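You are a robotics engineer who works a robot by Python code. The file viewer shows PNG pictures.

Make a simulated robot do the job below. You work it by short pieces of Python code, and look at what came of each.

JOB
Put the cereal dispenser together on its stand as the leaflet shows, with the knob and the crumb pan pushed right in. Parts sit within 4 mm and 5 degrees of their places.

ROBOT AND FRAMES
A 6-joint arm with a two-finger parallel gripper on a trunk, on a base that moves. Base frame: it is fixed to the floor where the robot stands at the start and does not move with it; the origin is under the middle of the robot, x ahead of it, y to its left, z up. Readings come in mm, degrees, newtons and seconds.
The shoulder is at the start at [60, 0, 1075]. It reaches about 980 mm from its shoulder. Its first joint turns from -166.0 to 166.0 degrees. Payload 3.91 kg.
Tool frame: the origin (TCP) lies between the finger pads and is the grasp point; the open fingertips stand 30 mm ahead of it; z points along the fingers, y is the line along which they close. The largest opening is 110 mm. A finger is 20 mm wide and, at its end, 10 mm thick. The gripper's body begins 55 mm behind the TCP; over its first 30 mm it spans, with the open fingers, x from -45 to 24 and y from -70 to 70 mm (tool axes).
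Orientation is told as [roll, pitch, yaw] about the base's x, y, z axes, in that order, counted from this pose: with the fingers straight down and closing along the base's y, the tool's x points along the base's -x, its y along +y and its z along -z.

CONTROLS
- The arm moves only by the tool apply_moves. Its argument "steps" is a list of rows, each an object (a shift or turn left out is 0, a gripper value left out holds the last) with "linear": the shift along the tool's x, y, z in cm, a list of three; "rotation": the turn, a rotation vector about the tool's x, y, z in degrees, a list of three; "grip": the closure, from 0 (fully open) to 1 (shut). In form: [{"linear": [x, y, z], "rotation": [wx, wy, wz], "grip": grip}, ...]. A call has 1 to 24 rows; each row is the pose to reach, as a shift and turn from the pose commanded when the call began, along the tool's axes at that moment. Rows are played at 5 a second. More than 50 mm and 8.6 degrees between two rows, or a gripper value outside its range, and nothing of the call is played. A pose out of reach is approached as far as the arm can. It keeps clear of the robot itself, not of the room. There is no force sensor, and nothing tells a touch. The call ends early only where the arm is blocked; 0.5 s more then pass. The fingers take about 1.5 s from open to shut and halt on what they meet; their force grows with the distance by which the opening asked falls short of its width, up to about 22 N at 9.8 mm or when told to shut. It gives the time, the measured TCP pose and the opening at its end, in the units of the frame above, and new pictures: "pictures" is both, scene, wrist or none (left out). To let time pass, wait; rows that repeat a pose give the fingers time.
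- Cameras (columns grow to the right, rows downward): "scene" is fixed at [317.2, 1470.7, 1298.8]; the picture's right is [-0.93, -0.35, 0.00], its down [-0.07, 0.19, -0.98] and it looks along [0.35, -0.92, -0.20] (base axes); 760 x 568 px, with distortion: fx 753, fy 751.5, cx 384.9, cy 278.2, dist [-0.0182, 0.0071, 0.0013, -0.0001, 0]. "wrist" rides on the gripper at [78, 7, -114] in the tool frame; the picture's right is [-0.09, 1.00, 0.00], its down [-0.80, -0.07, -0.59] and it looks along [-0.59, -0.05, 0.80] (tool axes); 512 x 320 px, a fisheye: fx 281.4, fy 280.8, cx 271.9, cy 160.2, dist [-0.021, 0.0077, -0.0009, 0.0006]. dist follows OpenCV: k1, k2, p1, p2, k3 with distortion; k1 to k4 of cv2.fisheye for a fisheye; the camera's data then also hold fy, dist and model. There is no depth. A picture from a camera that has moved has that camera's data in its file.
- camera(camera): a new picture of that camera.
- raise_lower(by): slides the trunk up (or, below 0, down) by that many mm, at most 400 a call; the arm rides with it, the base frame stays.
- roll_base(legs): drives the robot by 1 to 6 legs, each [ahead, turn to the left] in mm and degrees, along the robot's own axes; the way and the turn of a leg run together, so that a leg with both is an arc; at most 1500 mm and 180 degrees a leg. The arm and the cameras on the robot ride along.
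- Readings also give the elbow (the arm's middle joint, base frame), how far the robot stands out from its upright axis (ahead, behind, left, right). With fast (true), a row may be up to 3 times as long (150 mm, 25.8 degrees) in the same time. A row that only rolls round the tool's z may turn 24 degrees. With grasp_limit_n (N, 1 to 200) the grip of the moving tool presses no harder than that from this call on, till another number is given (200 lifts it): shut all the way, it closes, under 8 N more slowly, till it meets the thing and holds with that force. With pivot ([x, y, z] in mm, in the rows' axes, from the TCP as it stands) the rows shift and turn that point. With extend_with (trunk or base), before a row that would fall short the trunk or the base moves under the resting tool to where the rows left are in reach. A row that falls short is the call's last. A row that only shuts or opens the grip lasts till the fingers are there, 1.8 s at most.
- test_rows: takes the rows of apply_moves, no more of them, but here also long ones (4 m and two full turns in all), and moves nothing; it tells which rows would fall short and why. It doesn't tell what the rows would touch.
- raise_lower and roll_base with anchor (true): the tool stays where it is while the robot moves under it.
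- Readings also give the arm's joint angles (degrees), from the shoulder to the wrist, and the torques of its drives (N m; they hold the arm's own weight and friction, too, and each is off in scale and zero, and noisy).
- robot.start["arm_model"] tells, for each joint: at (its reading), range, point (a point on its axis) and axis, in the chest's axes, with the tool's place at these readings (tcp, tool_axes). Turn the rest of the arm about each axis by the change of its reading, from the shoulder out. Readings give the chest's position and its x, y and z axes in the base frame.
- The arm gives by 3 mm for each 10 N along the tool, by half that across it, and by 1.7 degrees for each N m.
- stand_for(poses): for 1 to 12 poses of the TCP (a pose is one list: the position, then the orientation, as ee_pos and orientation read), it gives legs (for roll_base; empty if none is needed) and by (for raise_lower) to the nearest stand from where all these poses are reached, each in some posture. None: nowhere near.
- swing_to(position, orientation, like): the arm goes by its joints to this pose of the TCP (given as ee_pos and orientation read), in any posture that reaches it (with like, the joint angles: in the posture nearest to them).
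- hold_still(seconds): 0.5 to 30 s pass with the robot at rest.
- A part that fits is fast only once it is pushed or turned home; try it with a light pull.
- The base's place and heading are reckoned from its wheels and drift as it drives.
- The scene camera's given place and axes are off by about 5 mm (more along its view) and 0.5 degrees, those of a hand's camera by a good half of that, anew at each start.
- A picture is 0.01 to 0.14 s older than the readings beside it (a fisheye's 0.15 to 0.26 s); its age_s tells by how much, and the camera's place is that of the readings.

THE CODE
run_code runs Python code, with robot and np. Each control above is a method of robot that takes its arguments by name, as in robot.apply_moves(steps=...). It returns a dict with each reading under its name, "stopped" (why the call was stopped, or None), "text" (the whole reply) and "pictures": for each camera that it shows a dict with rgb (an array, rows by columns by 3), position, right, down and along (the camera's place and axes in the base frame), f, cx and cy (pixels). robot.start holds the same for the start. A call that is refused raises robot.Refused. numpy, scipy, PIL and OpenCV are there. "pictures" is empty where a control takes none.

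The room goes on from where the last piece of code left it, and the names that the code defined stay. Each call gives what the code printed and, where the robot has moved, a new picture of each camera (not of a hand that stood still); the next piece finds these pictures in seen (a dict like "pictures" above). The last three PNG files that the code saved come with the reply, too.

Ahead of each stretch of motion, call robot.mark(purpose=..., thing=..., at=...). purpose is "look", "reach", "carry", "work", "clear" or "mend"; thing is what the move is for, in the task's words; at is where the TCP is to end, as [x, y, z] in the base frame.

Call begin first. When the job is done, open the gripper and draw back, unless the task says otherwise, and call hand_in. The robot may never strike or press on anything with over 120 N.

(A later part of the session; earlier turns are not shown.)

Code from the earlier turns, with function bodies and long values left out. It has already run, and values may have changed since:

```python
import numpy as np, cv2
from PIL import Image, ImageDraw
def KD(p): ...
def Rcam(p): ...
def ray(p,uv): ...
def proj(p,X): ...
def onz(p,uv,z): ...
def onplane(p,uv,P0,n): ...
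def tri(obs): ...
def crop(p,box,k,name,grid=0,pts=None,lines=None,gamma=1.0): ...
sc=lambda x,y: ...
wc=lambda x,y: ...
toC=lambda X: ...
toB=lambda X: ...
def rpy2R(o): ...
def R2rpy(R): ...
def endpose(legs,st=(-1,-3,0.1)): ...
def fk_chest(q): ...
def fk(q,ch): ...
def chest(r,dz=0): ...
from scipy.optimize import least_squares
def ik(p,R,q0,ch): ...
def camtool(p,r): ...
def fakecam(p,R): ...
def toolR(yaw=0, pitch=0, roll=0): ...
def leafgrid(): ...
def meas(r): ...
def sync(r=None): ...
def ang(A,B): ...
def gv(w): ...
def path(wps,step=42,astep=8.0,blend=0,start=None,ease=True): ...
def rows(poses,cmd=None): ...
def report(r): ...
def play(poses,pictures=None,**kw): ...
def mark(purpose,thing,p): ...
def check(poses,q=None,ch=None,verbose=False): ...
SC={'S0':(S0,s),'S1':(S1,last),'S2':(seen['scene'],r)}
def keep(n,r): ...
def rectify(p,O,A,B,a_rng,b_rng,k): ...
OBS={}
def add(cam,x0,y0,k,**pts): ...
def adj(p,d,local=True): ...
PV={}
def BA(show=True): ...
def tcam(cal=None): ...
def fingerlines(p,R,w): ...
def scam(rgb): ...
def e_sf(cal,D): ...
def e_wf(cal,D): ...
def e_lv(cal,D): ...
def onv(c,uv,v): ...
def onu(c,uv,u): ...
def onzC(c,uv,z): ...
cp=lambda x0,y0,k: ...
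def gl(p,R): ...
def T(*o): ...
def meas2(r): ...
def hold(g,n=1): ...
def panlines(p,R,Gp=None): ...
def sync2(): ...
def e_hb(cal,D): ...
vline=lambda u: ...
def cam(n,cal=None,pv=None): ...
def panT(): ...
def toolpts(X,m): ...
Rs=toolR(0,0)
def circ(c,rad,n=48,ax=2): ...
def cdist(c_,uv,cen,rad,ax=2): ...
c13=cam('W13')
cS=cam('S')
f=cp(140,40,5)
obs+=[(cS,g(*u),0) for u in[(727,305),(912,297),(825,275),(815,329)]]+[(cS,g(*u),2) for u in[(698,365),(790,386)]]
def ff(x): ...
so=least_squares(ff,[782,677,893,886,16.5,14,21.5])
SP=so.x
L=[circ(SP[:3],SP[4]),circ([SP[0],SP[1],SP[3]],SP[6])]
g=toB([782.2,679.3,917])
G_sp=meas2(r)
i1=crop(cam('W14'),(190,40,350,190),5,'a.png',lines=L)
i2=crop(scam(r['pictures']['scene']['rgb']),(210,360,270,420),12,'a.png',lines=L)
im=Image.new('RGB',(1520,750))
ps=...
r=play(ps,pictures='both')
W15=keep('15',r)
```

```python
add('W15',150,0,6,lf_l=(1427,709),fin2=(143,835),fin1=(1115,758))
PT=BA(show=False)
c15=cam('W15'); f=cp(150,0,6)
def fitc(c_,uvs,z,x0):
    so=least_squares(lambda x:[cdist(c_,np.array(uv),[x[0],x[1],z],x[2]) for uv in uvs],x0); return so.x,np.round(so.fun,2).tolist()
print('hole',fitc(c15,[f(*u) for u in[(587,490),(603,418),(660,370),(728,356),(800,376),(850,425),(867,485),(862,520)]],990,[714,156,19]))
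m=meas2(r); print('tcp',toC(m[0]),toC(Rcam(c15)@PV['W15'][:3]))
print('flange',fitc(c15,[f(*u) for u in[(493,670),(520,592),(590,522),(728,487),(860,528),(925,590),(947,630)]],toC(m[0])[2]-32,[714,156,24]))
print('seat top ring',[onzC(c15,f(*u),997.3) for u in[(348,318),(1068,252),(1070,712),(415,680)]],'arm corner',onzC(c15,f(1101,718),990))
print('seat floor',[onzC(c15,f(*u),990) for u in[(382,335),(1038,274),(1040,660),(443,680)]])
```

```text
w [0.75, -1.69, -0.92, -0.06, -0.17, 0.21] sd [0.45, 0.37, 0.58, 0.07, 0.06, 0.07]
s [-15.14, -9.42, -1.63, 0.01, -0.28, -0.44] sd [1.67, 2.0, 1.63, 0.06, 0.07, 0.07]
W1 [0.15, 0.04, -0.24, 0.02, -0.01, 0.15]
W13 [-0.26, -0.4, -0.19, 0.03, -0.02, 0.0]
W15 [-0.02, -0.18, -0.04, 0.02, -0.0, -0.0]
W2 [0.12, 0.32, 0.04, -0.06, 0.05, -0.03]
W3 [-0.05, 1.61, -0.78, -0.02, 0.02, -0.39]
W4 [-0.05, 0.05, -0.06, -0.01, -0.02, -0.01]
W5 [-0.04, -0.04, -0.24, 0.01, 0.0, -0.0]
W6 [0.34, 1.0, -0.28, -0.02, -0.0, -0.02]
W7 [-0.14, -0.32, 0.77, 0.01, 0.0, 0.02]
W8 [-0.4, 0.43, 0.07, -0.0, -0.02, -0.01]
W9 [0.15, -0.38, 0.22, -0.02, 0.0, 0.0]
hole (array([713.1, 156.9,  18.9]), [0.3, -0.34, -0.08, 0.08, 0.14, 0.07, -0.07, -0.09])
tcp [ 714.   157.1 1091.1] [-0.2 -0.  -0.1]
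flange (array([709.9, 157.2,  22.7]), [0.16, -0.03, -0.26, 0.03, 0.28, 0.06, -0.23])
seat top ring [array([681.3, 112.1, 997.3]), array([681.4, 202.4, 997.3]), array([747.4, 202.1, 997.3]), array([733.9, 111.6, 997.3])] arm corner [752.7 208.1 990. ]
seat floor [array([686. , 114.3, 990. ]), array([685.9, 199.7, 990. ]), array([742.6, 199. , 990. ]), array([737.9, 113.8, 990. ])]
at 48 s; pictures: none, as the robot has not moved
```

```python
cc,_=fitc(c15,[f(*u) for u in[(728,588),(728,932),(526,750),(918,735),(590,880),(870,872)]],toC(m[0])[2]-22.7,[714,156,18]); print(cc,_)
du=(cc[0]-toC(m[0])[0]); print(du)
du=(du-2.2)/2
sync2()
ps=path([(toB([714-du,157,1050]),Rs,1.0,18),(toB([714-du,157,1025]),Rs,1.0,8)],ease=False); ps+=ps[-1:]
r=play(ps,pictures='both'); W16=keep('16',r); print(toC(meas2(r)[0]))
i1=crop(cam('W16'),(170,30,370,190),4,'a.png'); i2=crop(scam(r['pictures']['scene']['rgb']),(405,245,475,305),10,'a.png',gamma=0.8)
im=Image.new('RGB',(1500,640)); im.paste(i1,(0,0)); im.paste(i2,(800,0)); im.save('a.png')
```

```text
[711.7 157.1  18.3] [-0.06, -0.52, -0.13, 0.09, 0.48, 0.11]
-2.243259764862728
sync [ 714.   157.1 1091.1] d [-1.   0.6 -0.9] rerr [-0.01, 0.01, -0.01]
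t 49.9 stopped None tcpC [ 717.1  155.3 1026.6] err [ 0.9 -1.7  1.6] rerr [0.2, 0.1, -0.0] w 36.0 q [19.1, 33.8, 0.0, 107.3, 0.3, 39.1, -20.8] tq [1.3, -18.2, -0.33, -6.82, -0.25, -0.48, -0.09]
[ 716.3  155.6 1026.2]
at 50 s; pictures: scene, wrist, a.png
```

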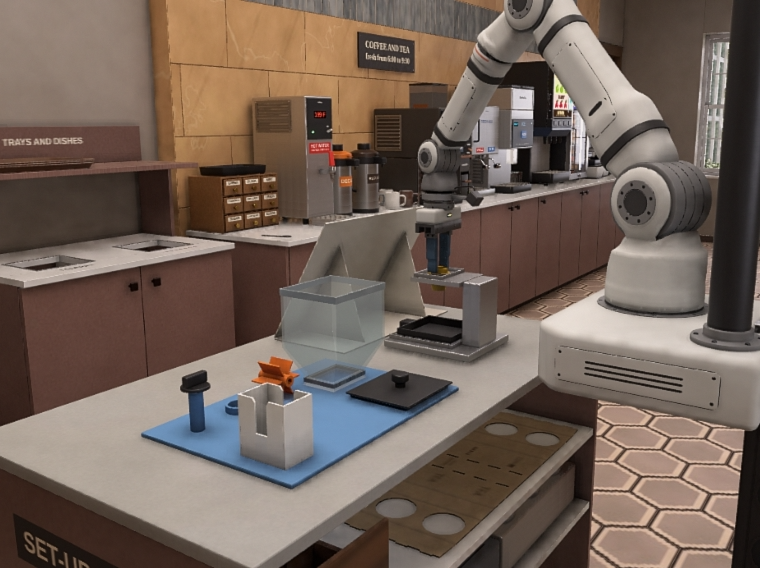

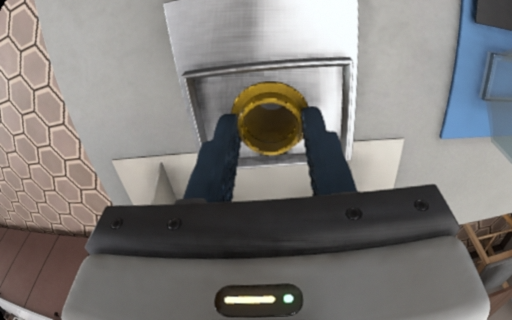

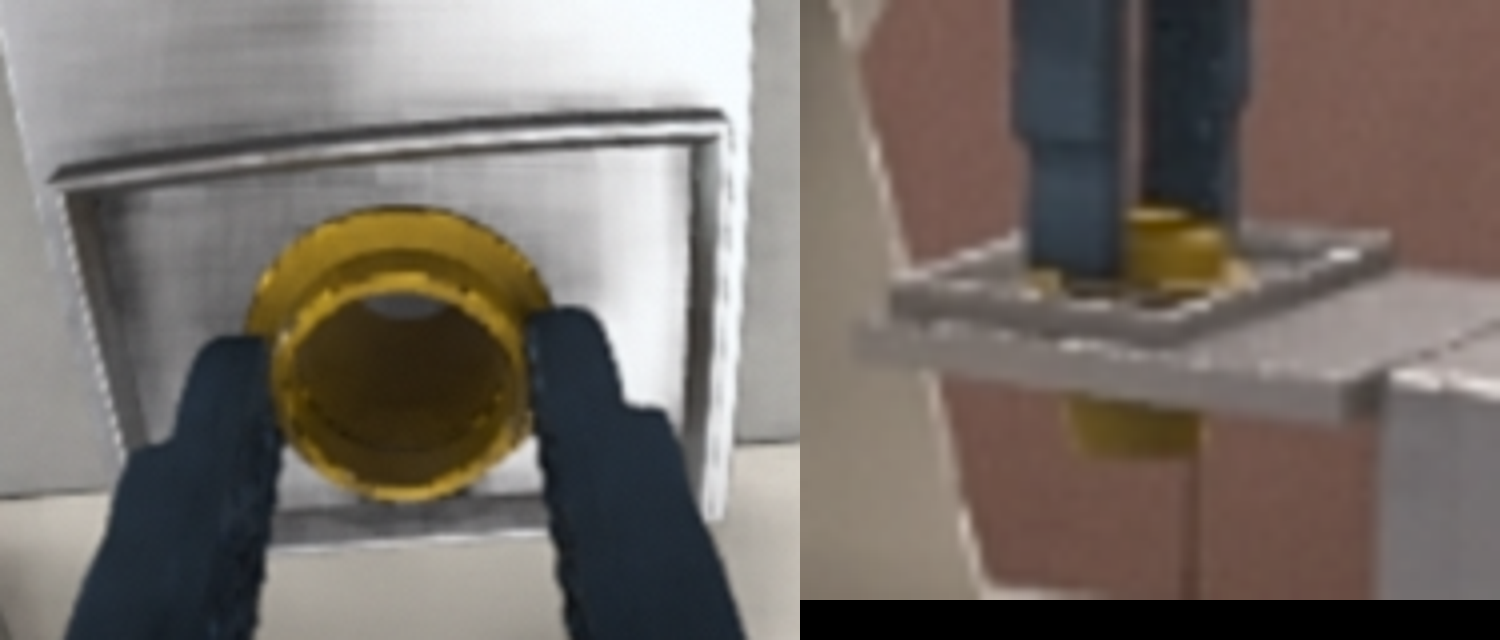

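```python
a=toB([716.4,157,1022.8])
ps=[(a,Rs,1.0),(a,Rs,1.0)]
r=play(ps)
mark('clear','spout',toB([716,157,1075]))
ps=[(a,Rs,gv(50))]+[(toB([716,157,z]),Rs,gv(50)) for z in(1040,1070)]
r=play(ps,pictures='both'); W17=keep('17',r)
Rh=toolR(89.7,0)
mark('reach','housing',toB([619,769.5,930]))
ps=path([(toB([705,230,1105]),toolR(10),gv(60)),(toB([630,720,1100]),toolR(84),0),(toB([619,769.5,1005]),Rh,0)],step=42,blend=60)
print([toC(p).round().tolist() for p,_,_ in ps]); check(ps)
r=play(ps,pictures='both'); W18=keep('18',r)
crop(cam('W17'),(170,20,370,180),6,'a.png',grid=10)
crop(W18,(150,0,400,205),6,'b.png',grid=10,gamma=1.3)
```

```text
t 50.4 stopped None tcpC [ 716.4  156.5 1025.7] err [-0.  -0.5  2.9] rerr [0.0, 0.0, -0.0] w 36.0 q [19.0, 33.9, 0.0, 107.4, 0.0, 38.6, -20.4] tq [0.58, -17.34, -0.19, -5.44, -0.07, -0.18, -0.05]
t 51.9 stopped None tcpC [ 716.1  154.7 1073.5] err [ 0.1 -2.3  3.5] rerr [-0.0, -0.1, -0.0] w 50.1 q [19.2, 29.2, 0.0, 106.3, 0.0, 44.3, -20.6] tq [0.52, -17.46, -0.21, -6.43, 0.01, 0.09, -0.1]
[[713.0, 175.0, 1079.0], [708.0, 212.0, 1095.0], [702.0, 251.0, 1103.0], [696.0, 289.0, 1104.0], [690.0, 329.0, 1104.0], [684.0, 368.0, 1104.0], [678.0, 408.0, 1103.0], [672.0, 448.0, 1103.0], [666.0, 488.0, 1102.0], [659.0, 528.0, 1102.0], [653.0, 568.0, 1102.0], [647.0, 607.0, 1101.0], [641.0, 647.0, 1101.0], [635.0, 685.0, 1098.0], [630.0, 717.0, 1085.0], [625.0, 742.0, 1058.0], [621.0, 760.0, 1023.0], [619.0, 770.0, 1005.0]]
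rows 18 worst ik 0.0 max jump 5.1 q end [-49.9  42.6   0.   94.2  -0.   43.2 -41.3]
t 55.9 stopped None tcpC [ 619.6  770.7 1006.8] err [0.6 1.2 1.8] rerr [-0.1, -0.3, -0.1] w 109.9 q [-50.0, 42.5, 0.0, 94.0, -0.4, 43.5, -40.8] tq [0.93, -21.96, -0.47, -6.04, 0.13, -0.06, -0.14]
at 56 s; pictures: scene, wrist, a.png, b.png
```

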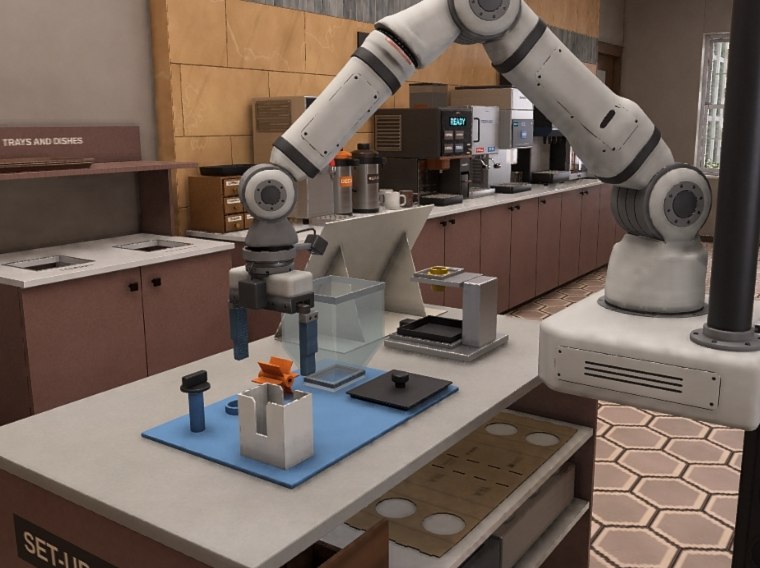

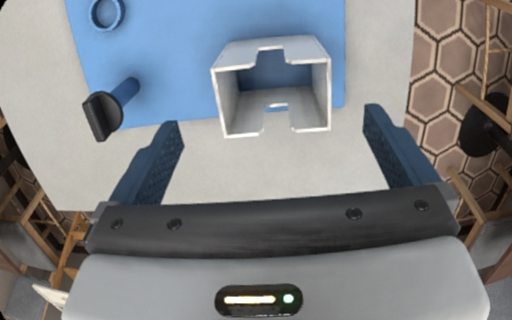

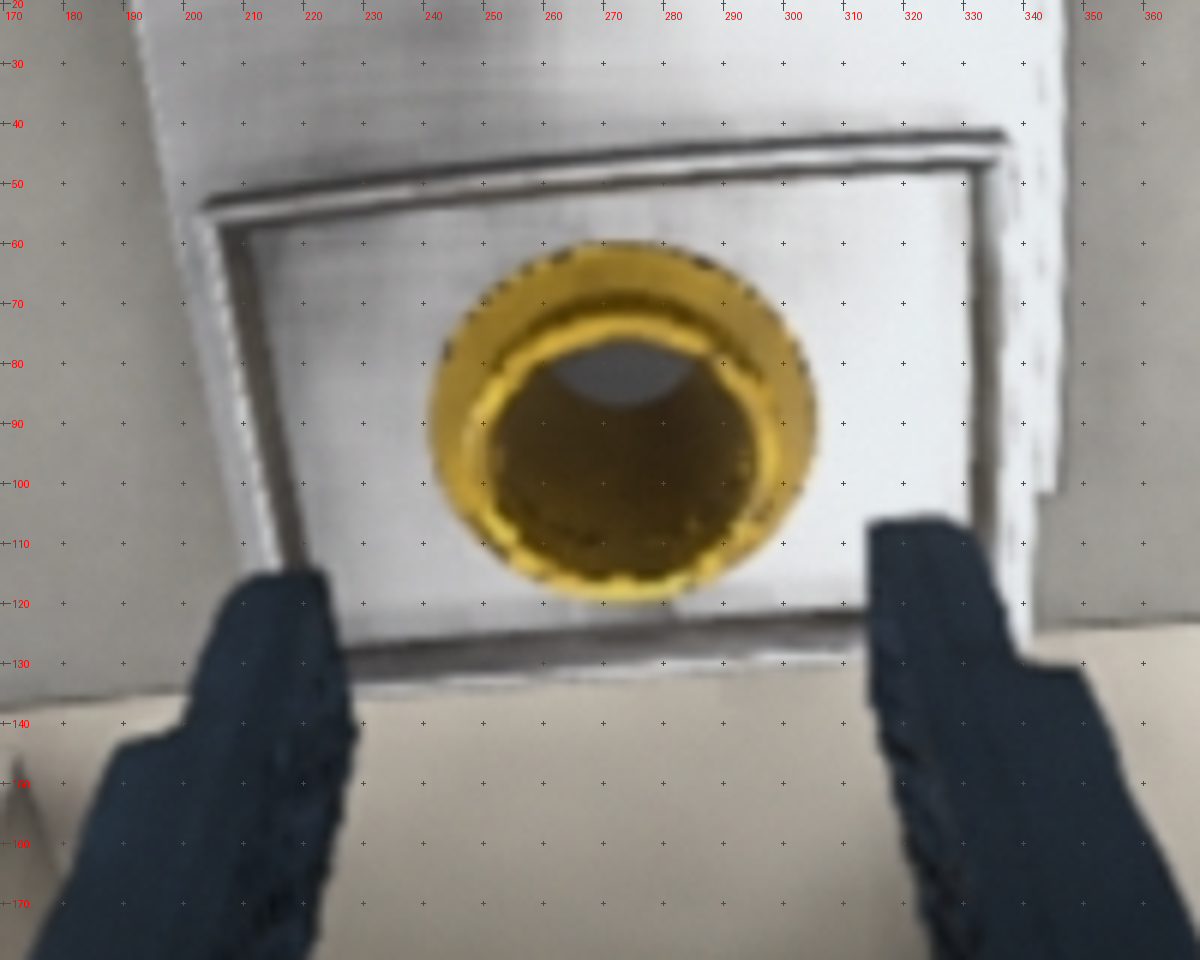

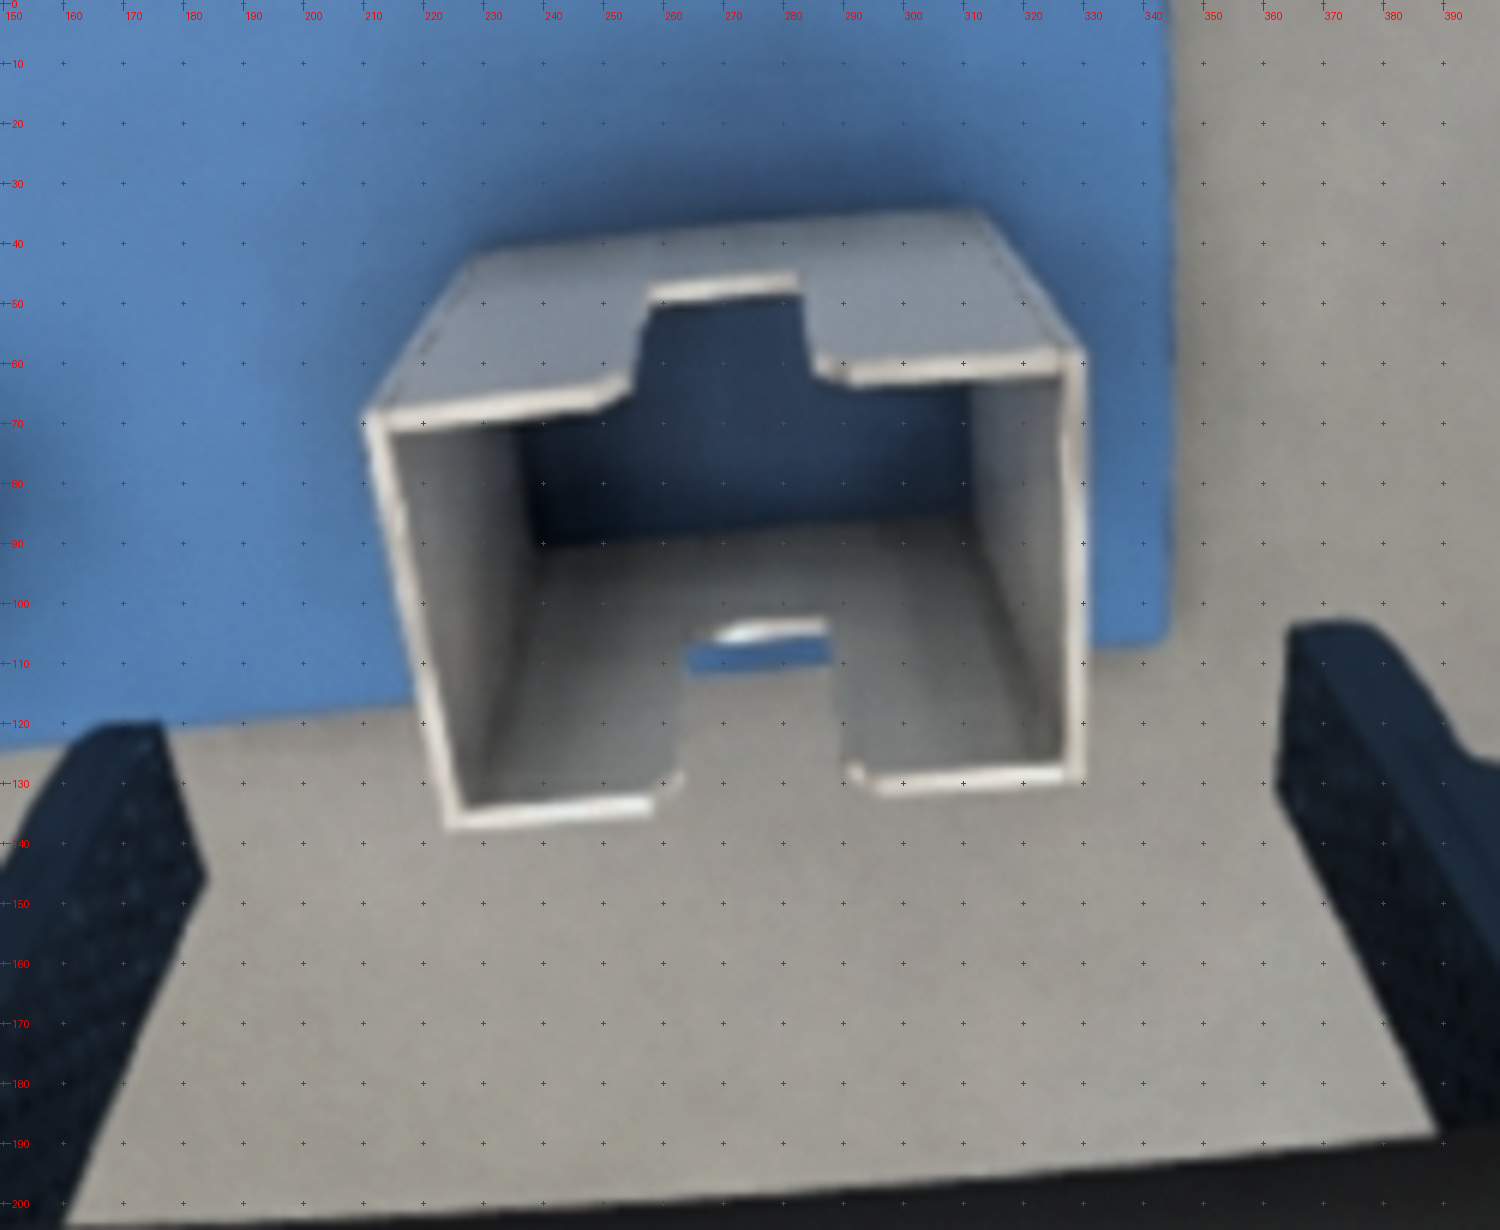

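```python
add('W18',150,0,6,h_fr=(361,412),h_nr=(1087,346),h_nl=(1085,783),h_fl=(445,831),mat_nl=(1170,644),hb_fr=(480,250))
PT=BA(show=False)
H=np.array([toC(PT[n]) for n in('h_fr','h_nr','h_nl','h_fl')]); print(H)
c18=cam('W18'); f=cp(150,0,6)
H2=np.array([onzC(c18,OBS[('W18',n)],H[:,2].mean()) for n in('h_fr','h_nr','h_nl','h_fl')]); print(H2)
du_=(H2[0]-H2[1]+H2[3]-H2[2])/2; dv_=(H2[3]-H2[0]+H2[2]-H2[1])/2
print(du_,dv_,np.degrees(np.arctan2(du_[1],du_[0])),-np.degrees(np.arctan2(dv_[0],dv_[1])))
print('slots',[onv(c18,f(*u),v) for u,v in[((650,287),740.8),((798,271),740.8),((688,643),797.8),((828,633),797.8)]])
print('inner',[onzC(c18,f(*u),H[:,2].mean()) for u in[(389,432),(1062,372),(1064,765),(463,810)]])
hc=H2.mean(0); hyaw=(np.degrees(np.arctan2(du_[1],du_[0]))*83-np.degrees(np.arctan2(dv_[0],dv_[1]))*57)/140
print(hc,hyaw)
sync2()
Rh=toolR(90+hyaw,0); g=toB([hc[0],hc[1],928])
ps=path([(g,Rh,gv(100))],step=28); ps+=[(g,Rh,1.0)]
r=play(ps,pictures='both'); W19=keep('19',r); G_h=meas2(r); print(toC(G_h[0]))
crop(W19,(110,0,430,205),5,'a.png',grid=10,gamma=1.2)
```

```text
w [0.72, -1.86, -1.51, -0.05, -0.15, 0.17] sd [0.39, 0.37, 0.52, 0.07, 0.06, 0.06]
s [-14.73, -8.5, -2.43, -0.03, -0.26, -0.47] sd [1.59, 1.85, 1.6, 0.06, 0.06, 0.06]
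W1 [0.17, 0.08, -0.24, 0.02, -0.01, 0.18]
W13 [-0.12, -0.48, -0.16, 0.03, -0.01, 0.0]
W15 [-0.02, -0.14, -0.04, 0.02, -0.0, 0.0]
W18 [-0.28, -0.15, -0.25, 0.01, -0.01, -0.02]
W2 [0.16, 0.38, 0.02, -0.06, 0.05, -0.01]
W3 [-0.28, 1.95, -0.6, -0.04, -0.01, -0.36]
W4 [-0.05, 0.07, -0.05, -0.01, -0.02, -0.01]
W5 [0.02, -0.2, -0.22, 0.02, 0.01, -0.01]
W6 [0.41, 0.79, -0.25, -0.02, -0.0, -0.02]
W7 [-0.15, -0.57, 0.63, 0.02, 0.0, 0.02]
W8 [-0.36, 0.37, 0.11, -0.0, -0.02, -0.01]
W9 [0.19, -0.36, 0.3, -0.02, 0.0, 0.0]
[[659.3 741.8 937.1]
 [576.5 741.9 937. ]
 [577.  799.5 937.1]
 [659.6 798.9 937.2]]
[[659.1 741.8 937.1]
 [576.6 742.  937.1]
 [577.1 799.5 937.1]
 [659.5 798.9 937.1]]
[82.4 -0.4  0. ] [ 0.5 57.3  0. ] -0.2574513624904913 -0.46582158901688087
slots [array([627.7, 740.8, 895.8]), array([607.8, 740.8, 894.5]), array([629.1, 797.8, 889.8]), array([607.9, 797.8, 890.5])]
inner [array([656.3, 744.7, 937.1]), array([579.6, 745. , 937.1]), array([579.9, 796.6, 937.1]), array([656.6, 796.1, 937.1])]
[618.1 770.6 937.1] -0.3422878118619499
sync [ 619.1  769.9 1006.7] d [0.1 0.4 1.7] rerr [-0.23, -0.23, -0.1]
t 58.3 stopped None tcpC [619.1 770.6 930.9] err [1.  0.  2.9] rerr [-0.2, -0.2, -0.06] w 83.8 q [-50.0, 50.3, 0.0, 93.6, -0.4, 36.3, -40.7] tq [0.8, -22.33, -0.14, -5.62, 0.1, -0.01, -0.12]
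[619.2 770.3 929.8]
at 58 s; pictures: scene, wrist, a.png
```

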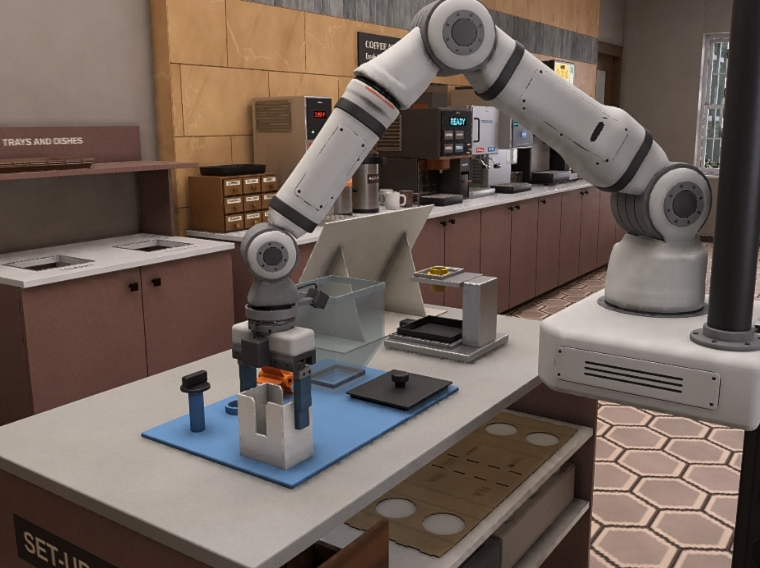

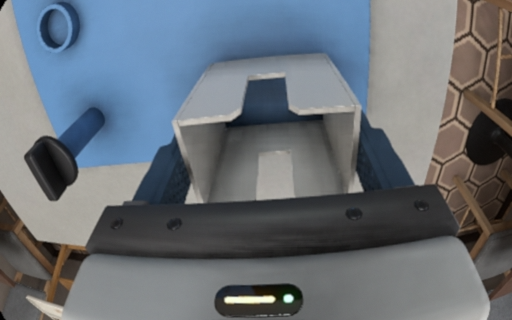

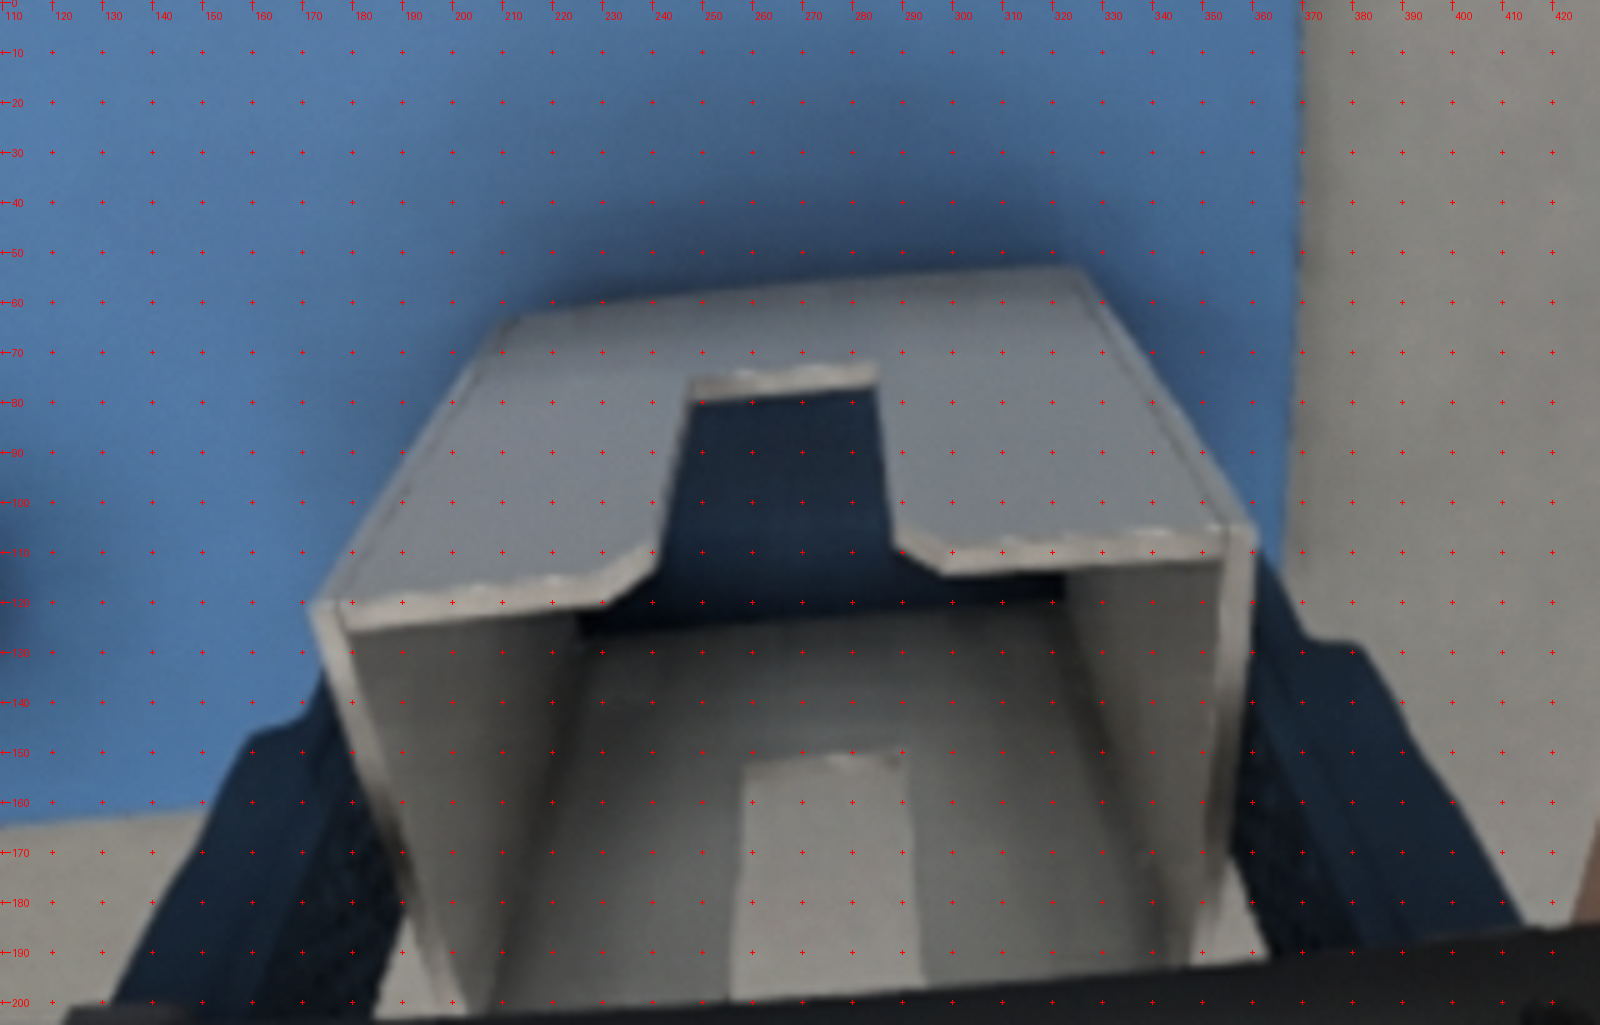

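```python
c19=cam('W19'); f=cp(110,0,5)
tl=onzC(c19,f(311,603),937.1); tr=onzC(c19,f(1258,523),937.1); bl=onzC(c19,f(510,317),846); br=onzC(c19,f(1079,263),846)
print(tl,tr,bl,br); vv=(tl[1]+tr[1])/2
print('slot',[onv(c19,f(*u),v) for u,v in[((690,380),vv),((877,362),vv),((745,768),vv+57.3),((904,762),vv+57.3)]])
Rh2=toolR(-0.75,0)
mark('carry','housing',toB([714.4,157,1074]))
ps=path([(toB([618,770.6,960]),Rh,1.0,22),(toB([622,750,1135]),toolR(80),1.0),(toB([710,195,1135]),toolR(3),1.0),(toB([714.4,157,1097]),Rh2,1.0,25)],step=42,blend=[0,60,25])
print([toC(p).round().tolist() for p,_,_ in ps]); check(ps)
r=play(ps,pictures='both'); W20=keep('20',r)
crop(W20,(150,0,400,160),6,'a.png',grid=10,gamma=1.2)
crop(scam(r['pictures']['scene']['rgb']),(400,200,480,300),10,'b.png',gamma=0.8)
```

```text
[660.8 741.8 937.1] [577.3 742.4 937.1] [660.4 742.7 846. ] [577.5 742.8 846. ]
slot [array([630. , 742.1, 888.2]), array([608.3, 742.1, 888.2]), array([630.8, 799.4, 885.2]), array([609. , 799.4, 886.8])]
[[618.0, 771.0, 939.0], [618.0, 771.0, 960.0], [619.0, 766.0, 1000.0], [620.0, 761.0, 1040.0], [621.0, 756.0, 1080.0], [623.0, 744.0, 1112.0], [627.0, 720.0, 1130.0], [632.0, 685.0, 1135.0], [639.0, 645.0, 1135.0], [645.0, 605.0, 1135.0], [651.0, 565.0, 1135.0], [658.0, 525.0, 1135.0], [664.0, 485.0, 1135.0], [670.0, 445.0, 1135.0], [677.0, 405.0, 1135.0], [683.0, 365.0, 1135.0], [689.0, 325.0, 1135.0], [696.0, 285.0, 1135.0], [702.0, 245.0, 1135.0], [708.0, 206.0, 1134.0], [711.0, 183.0, 1122.0], [713.0, 165.0, 1105.0], [714.0, 157.0, 1097.0]]
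rows 23 worst ik 0.0 max jump 5.2 q end [ 19.   26.9   0.  105.7   0.   47.4 -19.7]
t 63.3 stopped None tcpC [ 715.   154.1 1097.6] err [ 0.6 -2.9  0.6] rerr [-0.0, -0.1, 0.05] w 83.8 q [19.3, 27.0, 0.0, 105.6, 0.0, 47.3, -20.1] tq [0.61, -18.65, -0.15, -7.03, 0.0, -0.07, -0.05]
at 63 s; pictures: scene, wrist, a.png, b.png
```

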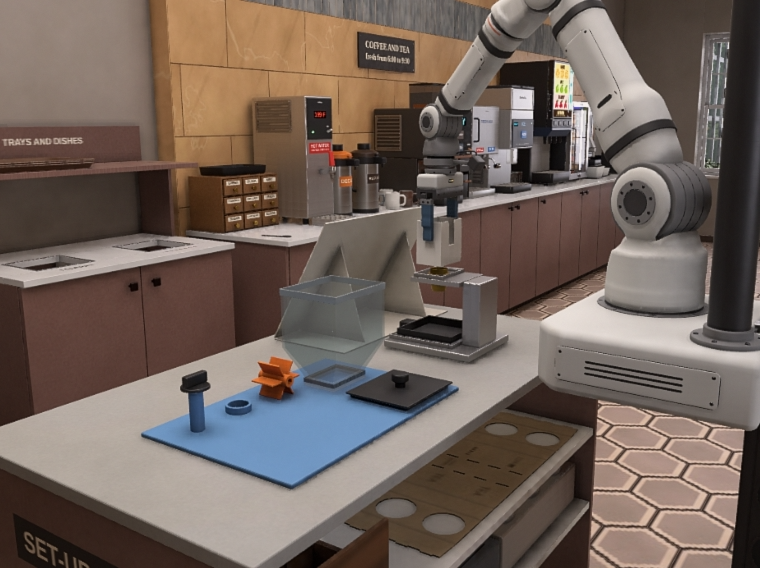

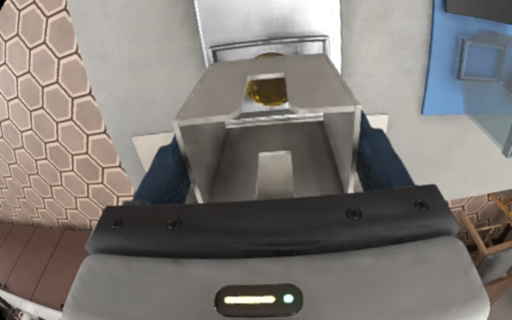

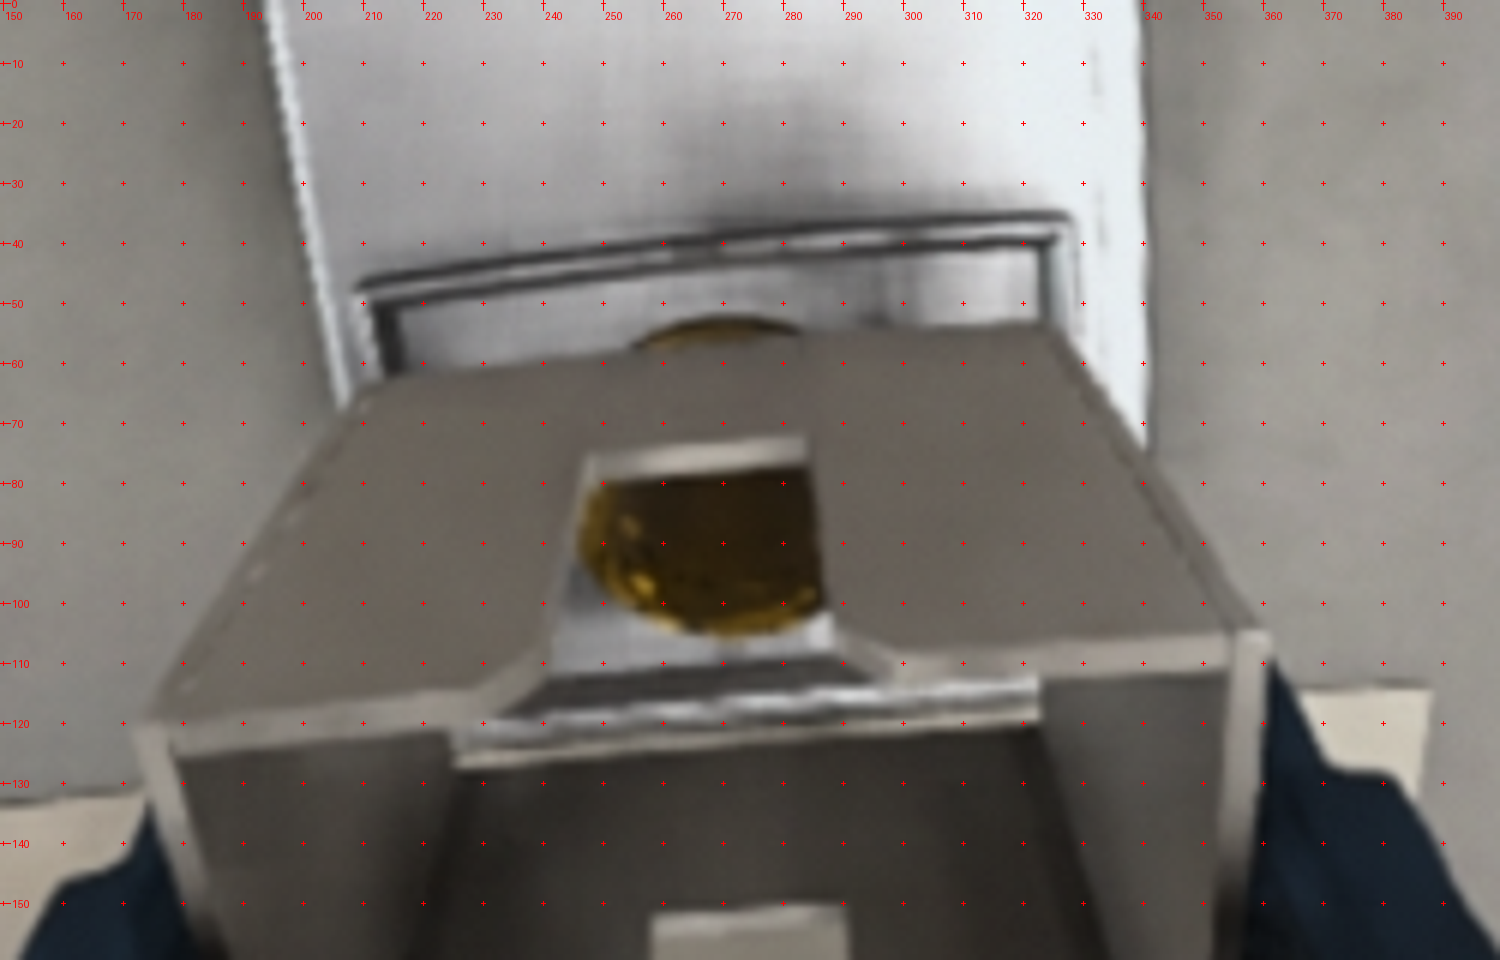

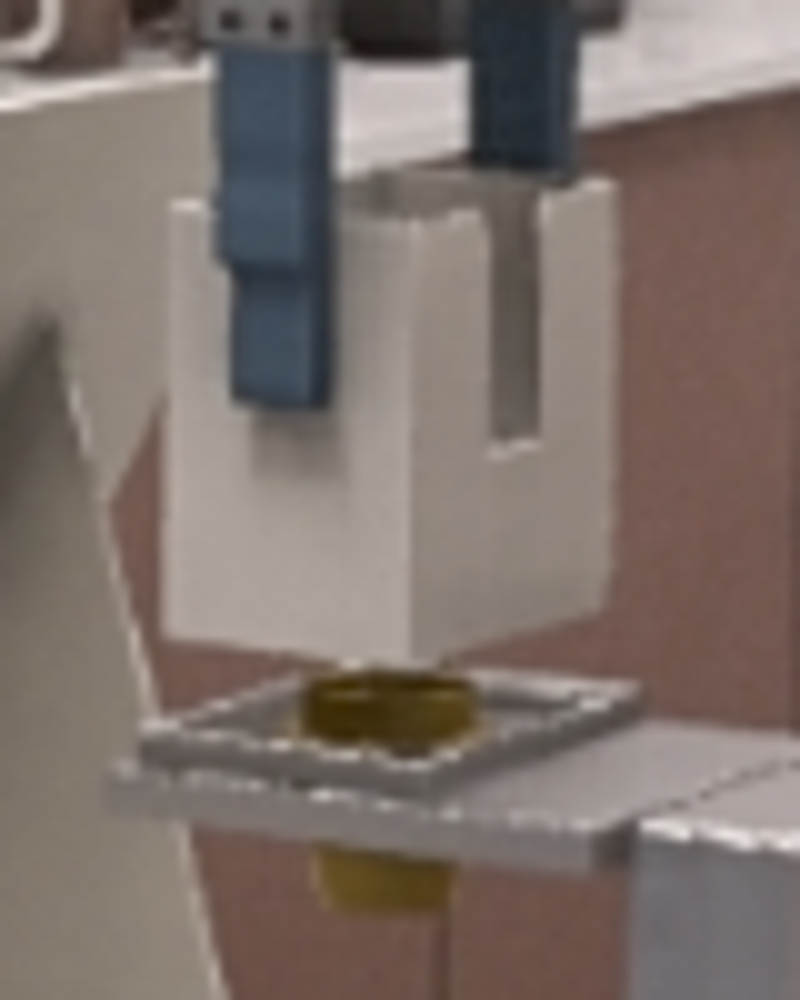

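```python
c20=cam('W20'); f=cp(150,0,6); m=meas2(r); tz=toC(m[0])[2]; print(toC(m[0]))
zb=tz-(toC(G_h[0])[2]-846)
print('housing bottom',onzC(c20,f(361,380),zb),onzC(c20,f(1053,320),zb),'inner far',onzC(c20,f(456,771),zb),onzC(c20,f(1040,721),zb))
print('housing top',onzC(c20,f(133,724),zb+91.1),onzC(c20,f(1270,630),zb+91.1))
for z in (996.5,997.3): print('seat ring',[onzC(c20,f(*u),z) for u in[(364,297),(1066,228),(560,721),(1020,691)]])
c17=cam('W17'); f17=cp(170,20,6)
print('W17 ring',[onzC(c17,f17(*u),997) for u in[(210,218),(1003,147),(400,690),(850,658)]])
print('W17 floor',[onzC(c17,f17(*u),989.7) for u in[(255,240),(970,173),(400,645),(850,609),(305,560),(972,510)]])
print('spout',fitc(c17,[f17(*u) for u in[(427,420),(470,305),(622,239),(770,305),(818,420),(790,500),(455,505)]],993,[714,156,24]))
```

```text
[ 714.7  154.  1097.1]
housing bottom [ 687.3  111.9 1013.3] [ 688.6  195.7 1013.3] inner far [ 743.7  113.6 1013.3] [ 744.2  192.8 1013.3]
housing top [ 686.   112.6 1104.4] [ 687.2  196.1 1104.4]
seat ring [array([680.4, 110.1, 996.5]), array([680.8, 200.7, 996.5]), array([746.6, 126.1, 996.5]), array([748.3, 192.5, 996.5])]
seat ring [array([680.3, 110.3, 997.3]), array([680.6, 200.6, 997.3]), array([746.2, 126.2, 997.3]), array([747.9, 192.4, 997.3])]
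W17 ring [array([681.1, 110.8, 997. ]), array([681. , 202.6, 997. ]), array([747.9, 123.3, 997. ]), array([748.4, 182.7, 997. ])]
W17 floor [array([686.5, 113.9, 989.7]), array([686. , 200. , 989.7]), array([745.2, 122.9, 989.7]), array([745.1, 183.6, 989.7]), array([730.9, 112.4, 989.7]), array([731.5, 200. , 989.7])]
spout (array([714.5, 155.8,  23.9]), [-0.12, -0.06, 0.02, 0.3, -0.49, 0.24, 0.13])
at 63 s; pictures: none, as the robot has not moved
```

```python
sync2()
ps=path([(toB([712.4,155.8,1086]),Rh2,1.0,7),(toB([712.4,155.8,1072]),Rh2,1.0,5)],ease=False); ps+=ps[-1:]
r=play(ps,pictures='both'); W21=keep('21',r); print(toC(meas2(r)[0]))
crop(W21,(150,0,400,160),6,'a.png',grid=10,gamma=1.2)
crop(scam(r['pictures']['scene']['rgb']),(400,200,480,300),10,'b.png',gamma=0.8)
```

```text
sync [ 714.7  154.  1097.1] d [ 0.3 -3.   0.1] rerr [0.04, -0.07, 0.05]
t 64.7 stopped None tcpC [ 713.   158.  1070.6] err [ 0.6  2.2 -1.4] rerr [-0.1, -0.1, 0.05] w 83.8 q [19.1, 28.8, 0.0, 107.2, -0.1, 43.9, -19.9] tq [0.13, -18.65, -0.29, -6.4, 0.14, -0.05, -0.12]
[ 712.8  157.7 1070.9]
at 65 s; pictures: scene, wrist, a.png, b.png
```

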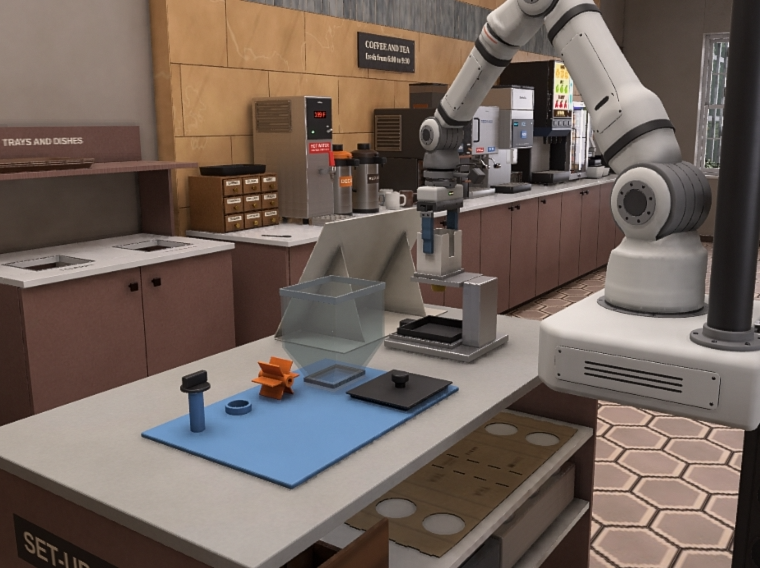

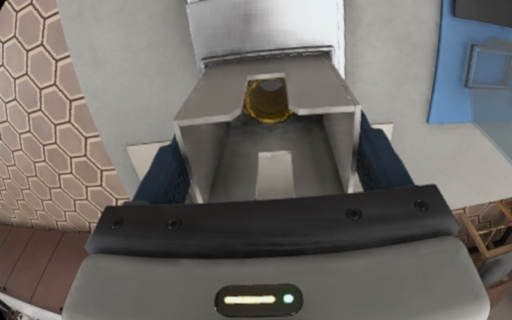

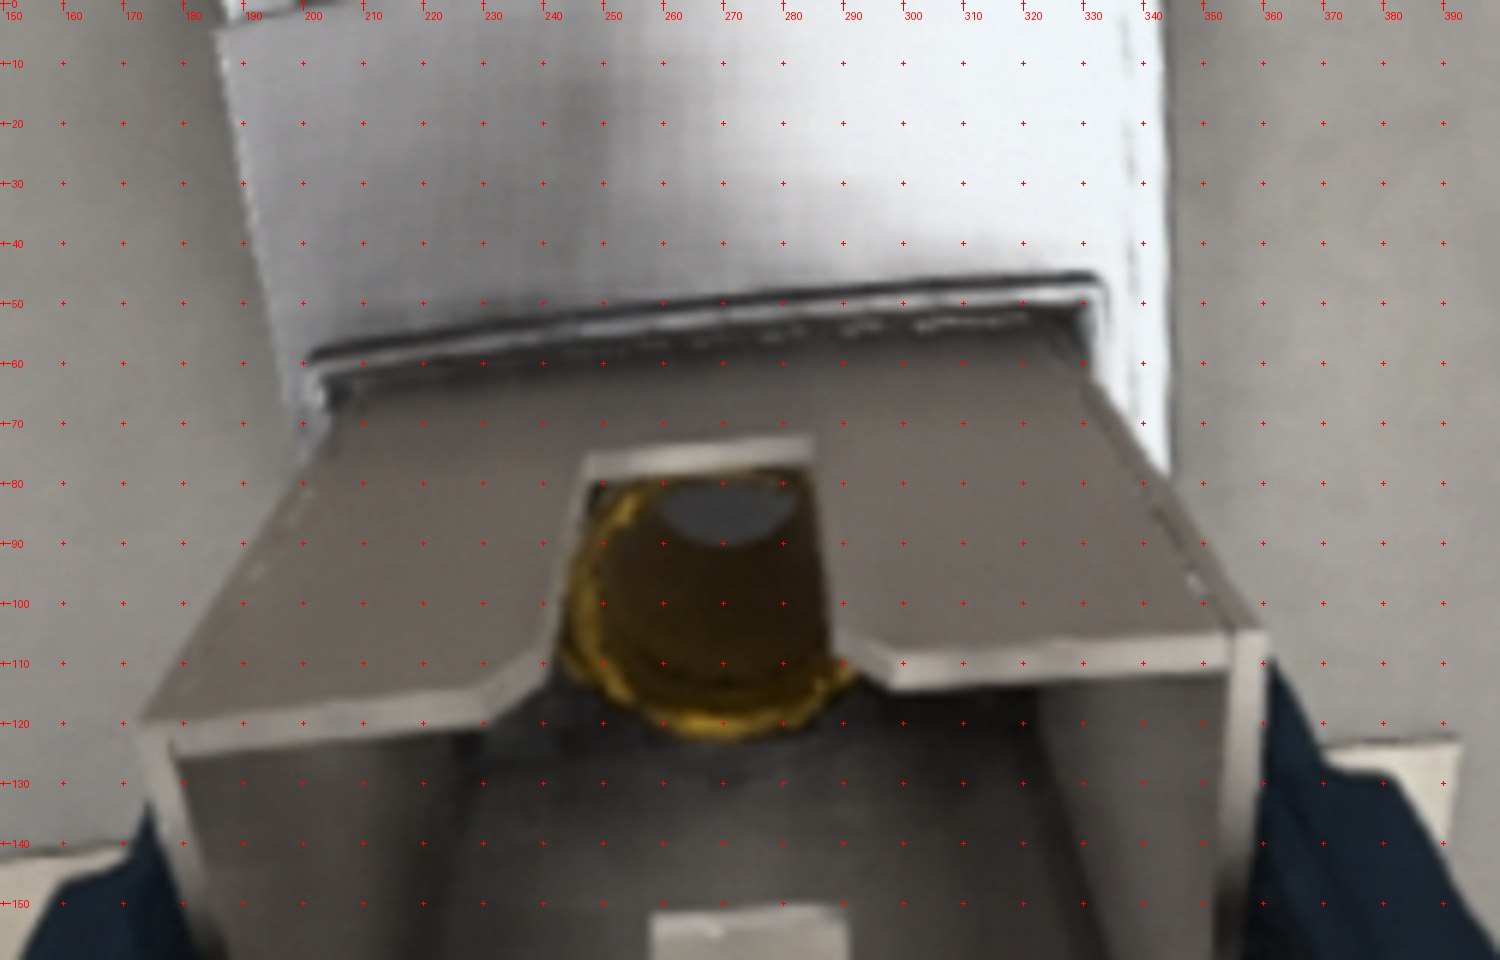

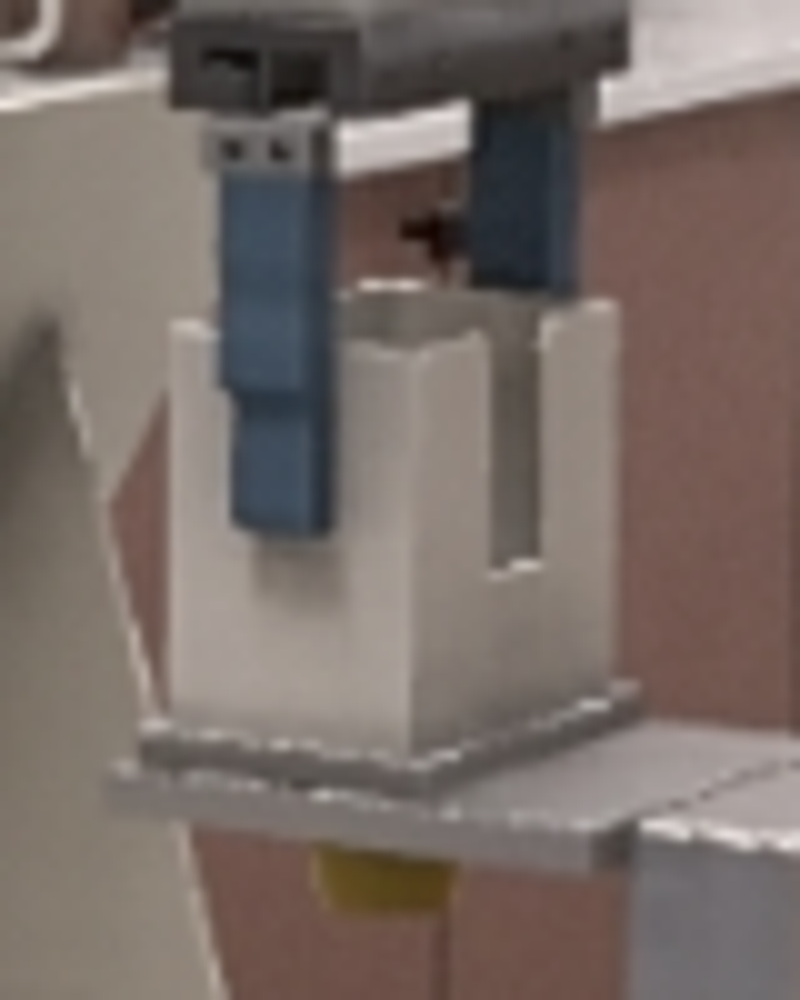

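```python
a=toB([712.4,155.2,1069])
r=play([(a,Rh2,1.0),(a,Rh2,1.0)]); print(toC(meas2(r)[0]))
mark('clear','housing',toB([712.4,155.2,1150]))
ps=[(a,Rh2,gv(100))]+[(toB([712.4,155.2,z]),Rh2,gv(100)) for z in(1090,1125,1150)]
r=play(ps,pictures='both'); W22=keep('22',r)
crop(W22,(170,20,370,180),6,'a.png',grid=10,gamma=1.3)
Sw=scam(np.mean([SC[n][0]['rgb'].astype(float) for n in('S20','S21','S22')],0).astype(np.uint8))
crop(Sw,(245,350,305,405),20,'b.png',grid=5,gamma=0.7)
crop(cam('W14'),(85,65,205,190),9,'c.png',grid=10,gamma=0.8)
```

```text
t 65.4 stopped None tcpC [ 713.4  157.9 1070.4] err [1.  2.7 1.4] rerr [-0.1, 0.1, 0.15] w 83.8 q [19.1, 29.1, 0.0, 106.9, -0.2, 44.2, -19.8] tq [0.49, -16.32, -0.08, -5.18, 0.27, -0.33, -0.13]
[ 712.5  156.9 1070.5]
t 67.1 stopped None tcpC [ 711.7  155.8 1150.5] err [-0.7  0.6  0.5] rerr [0.2, -0.3, 0.15] w 99.5 q [19.4, 22.4, 0.0, 103.3, 0.4, 54.1, -20.4] tq [0.17, -16.47, -0.35, -7.57, 0.06, 0.08, -0.09]
at 67 s; pictures: scene, wrist, a.png, b.png, c.png
```

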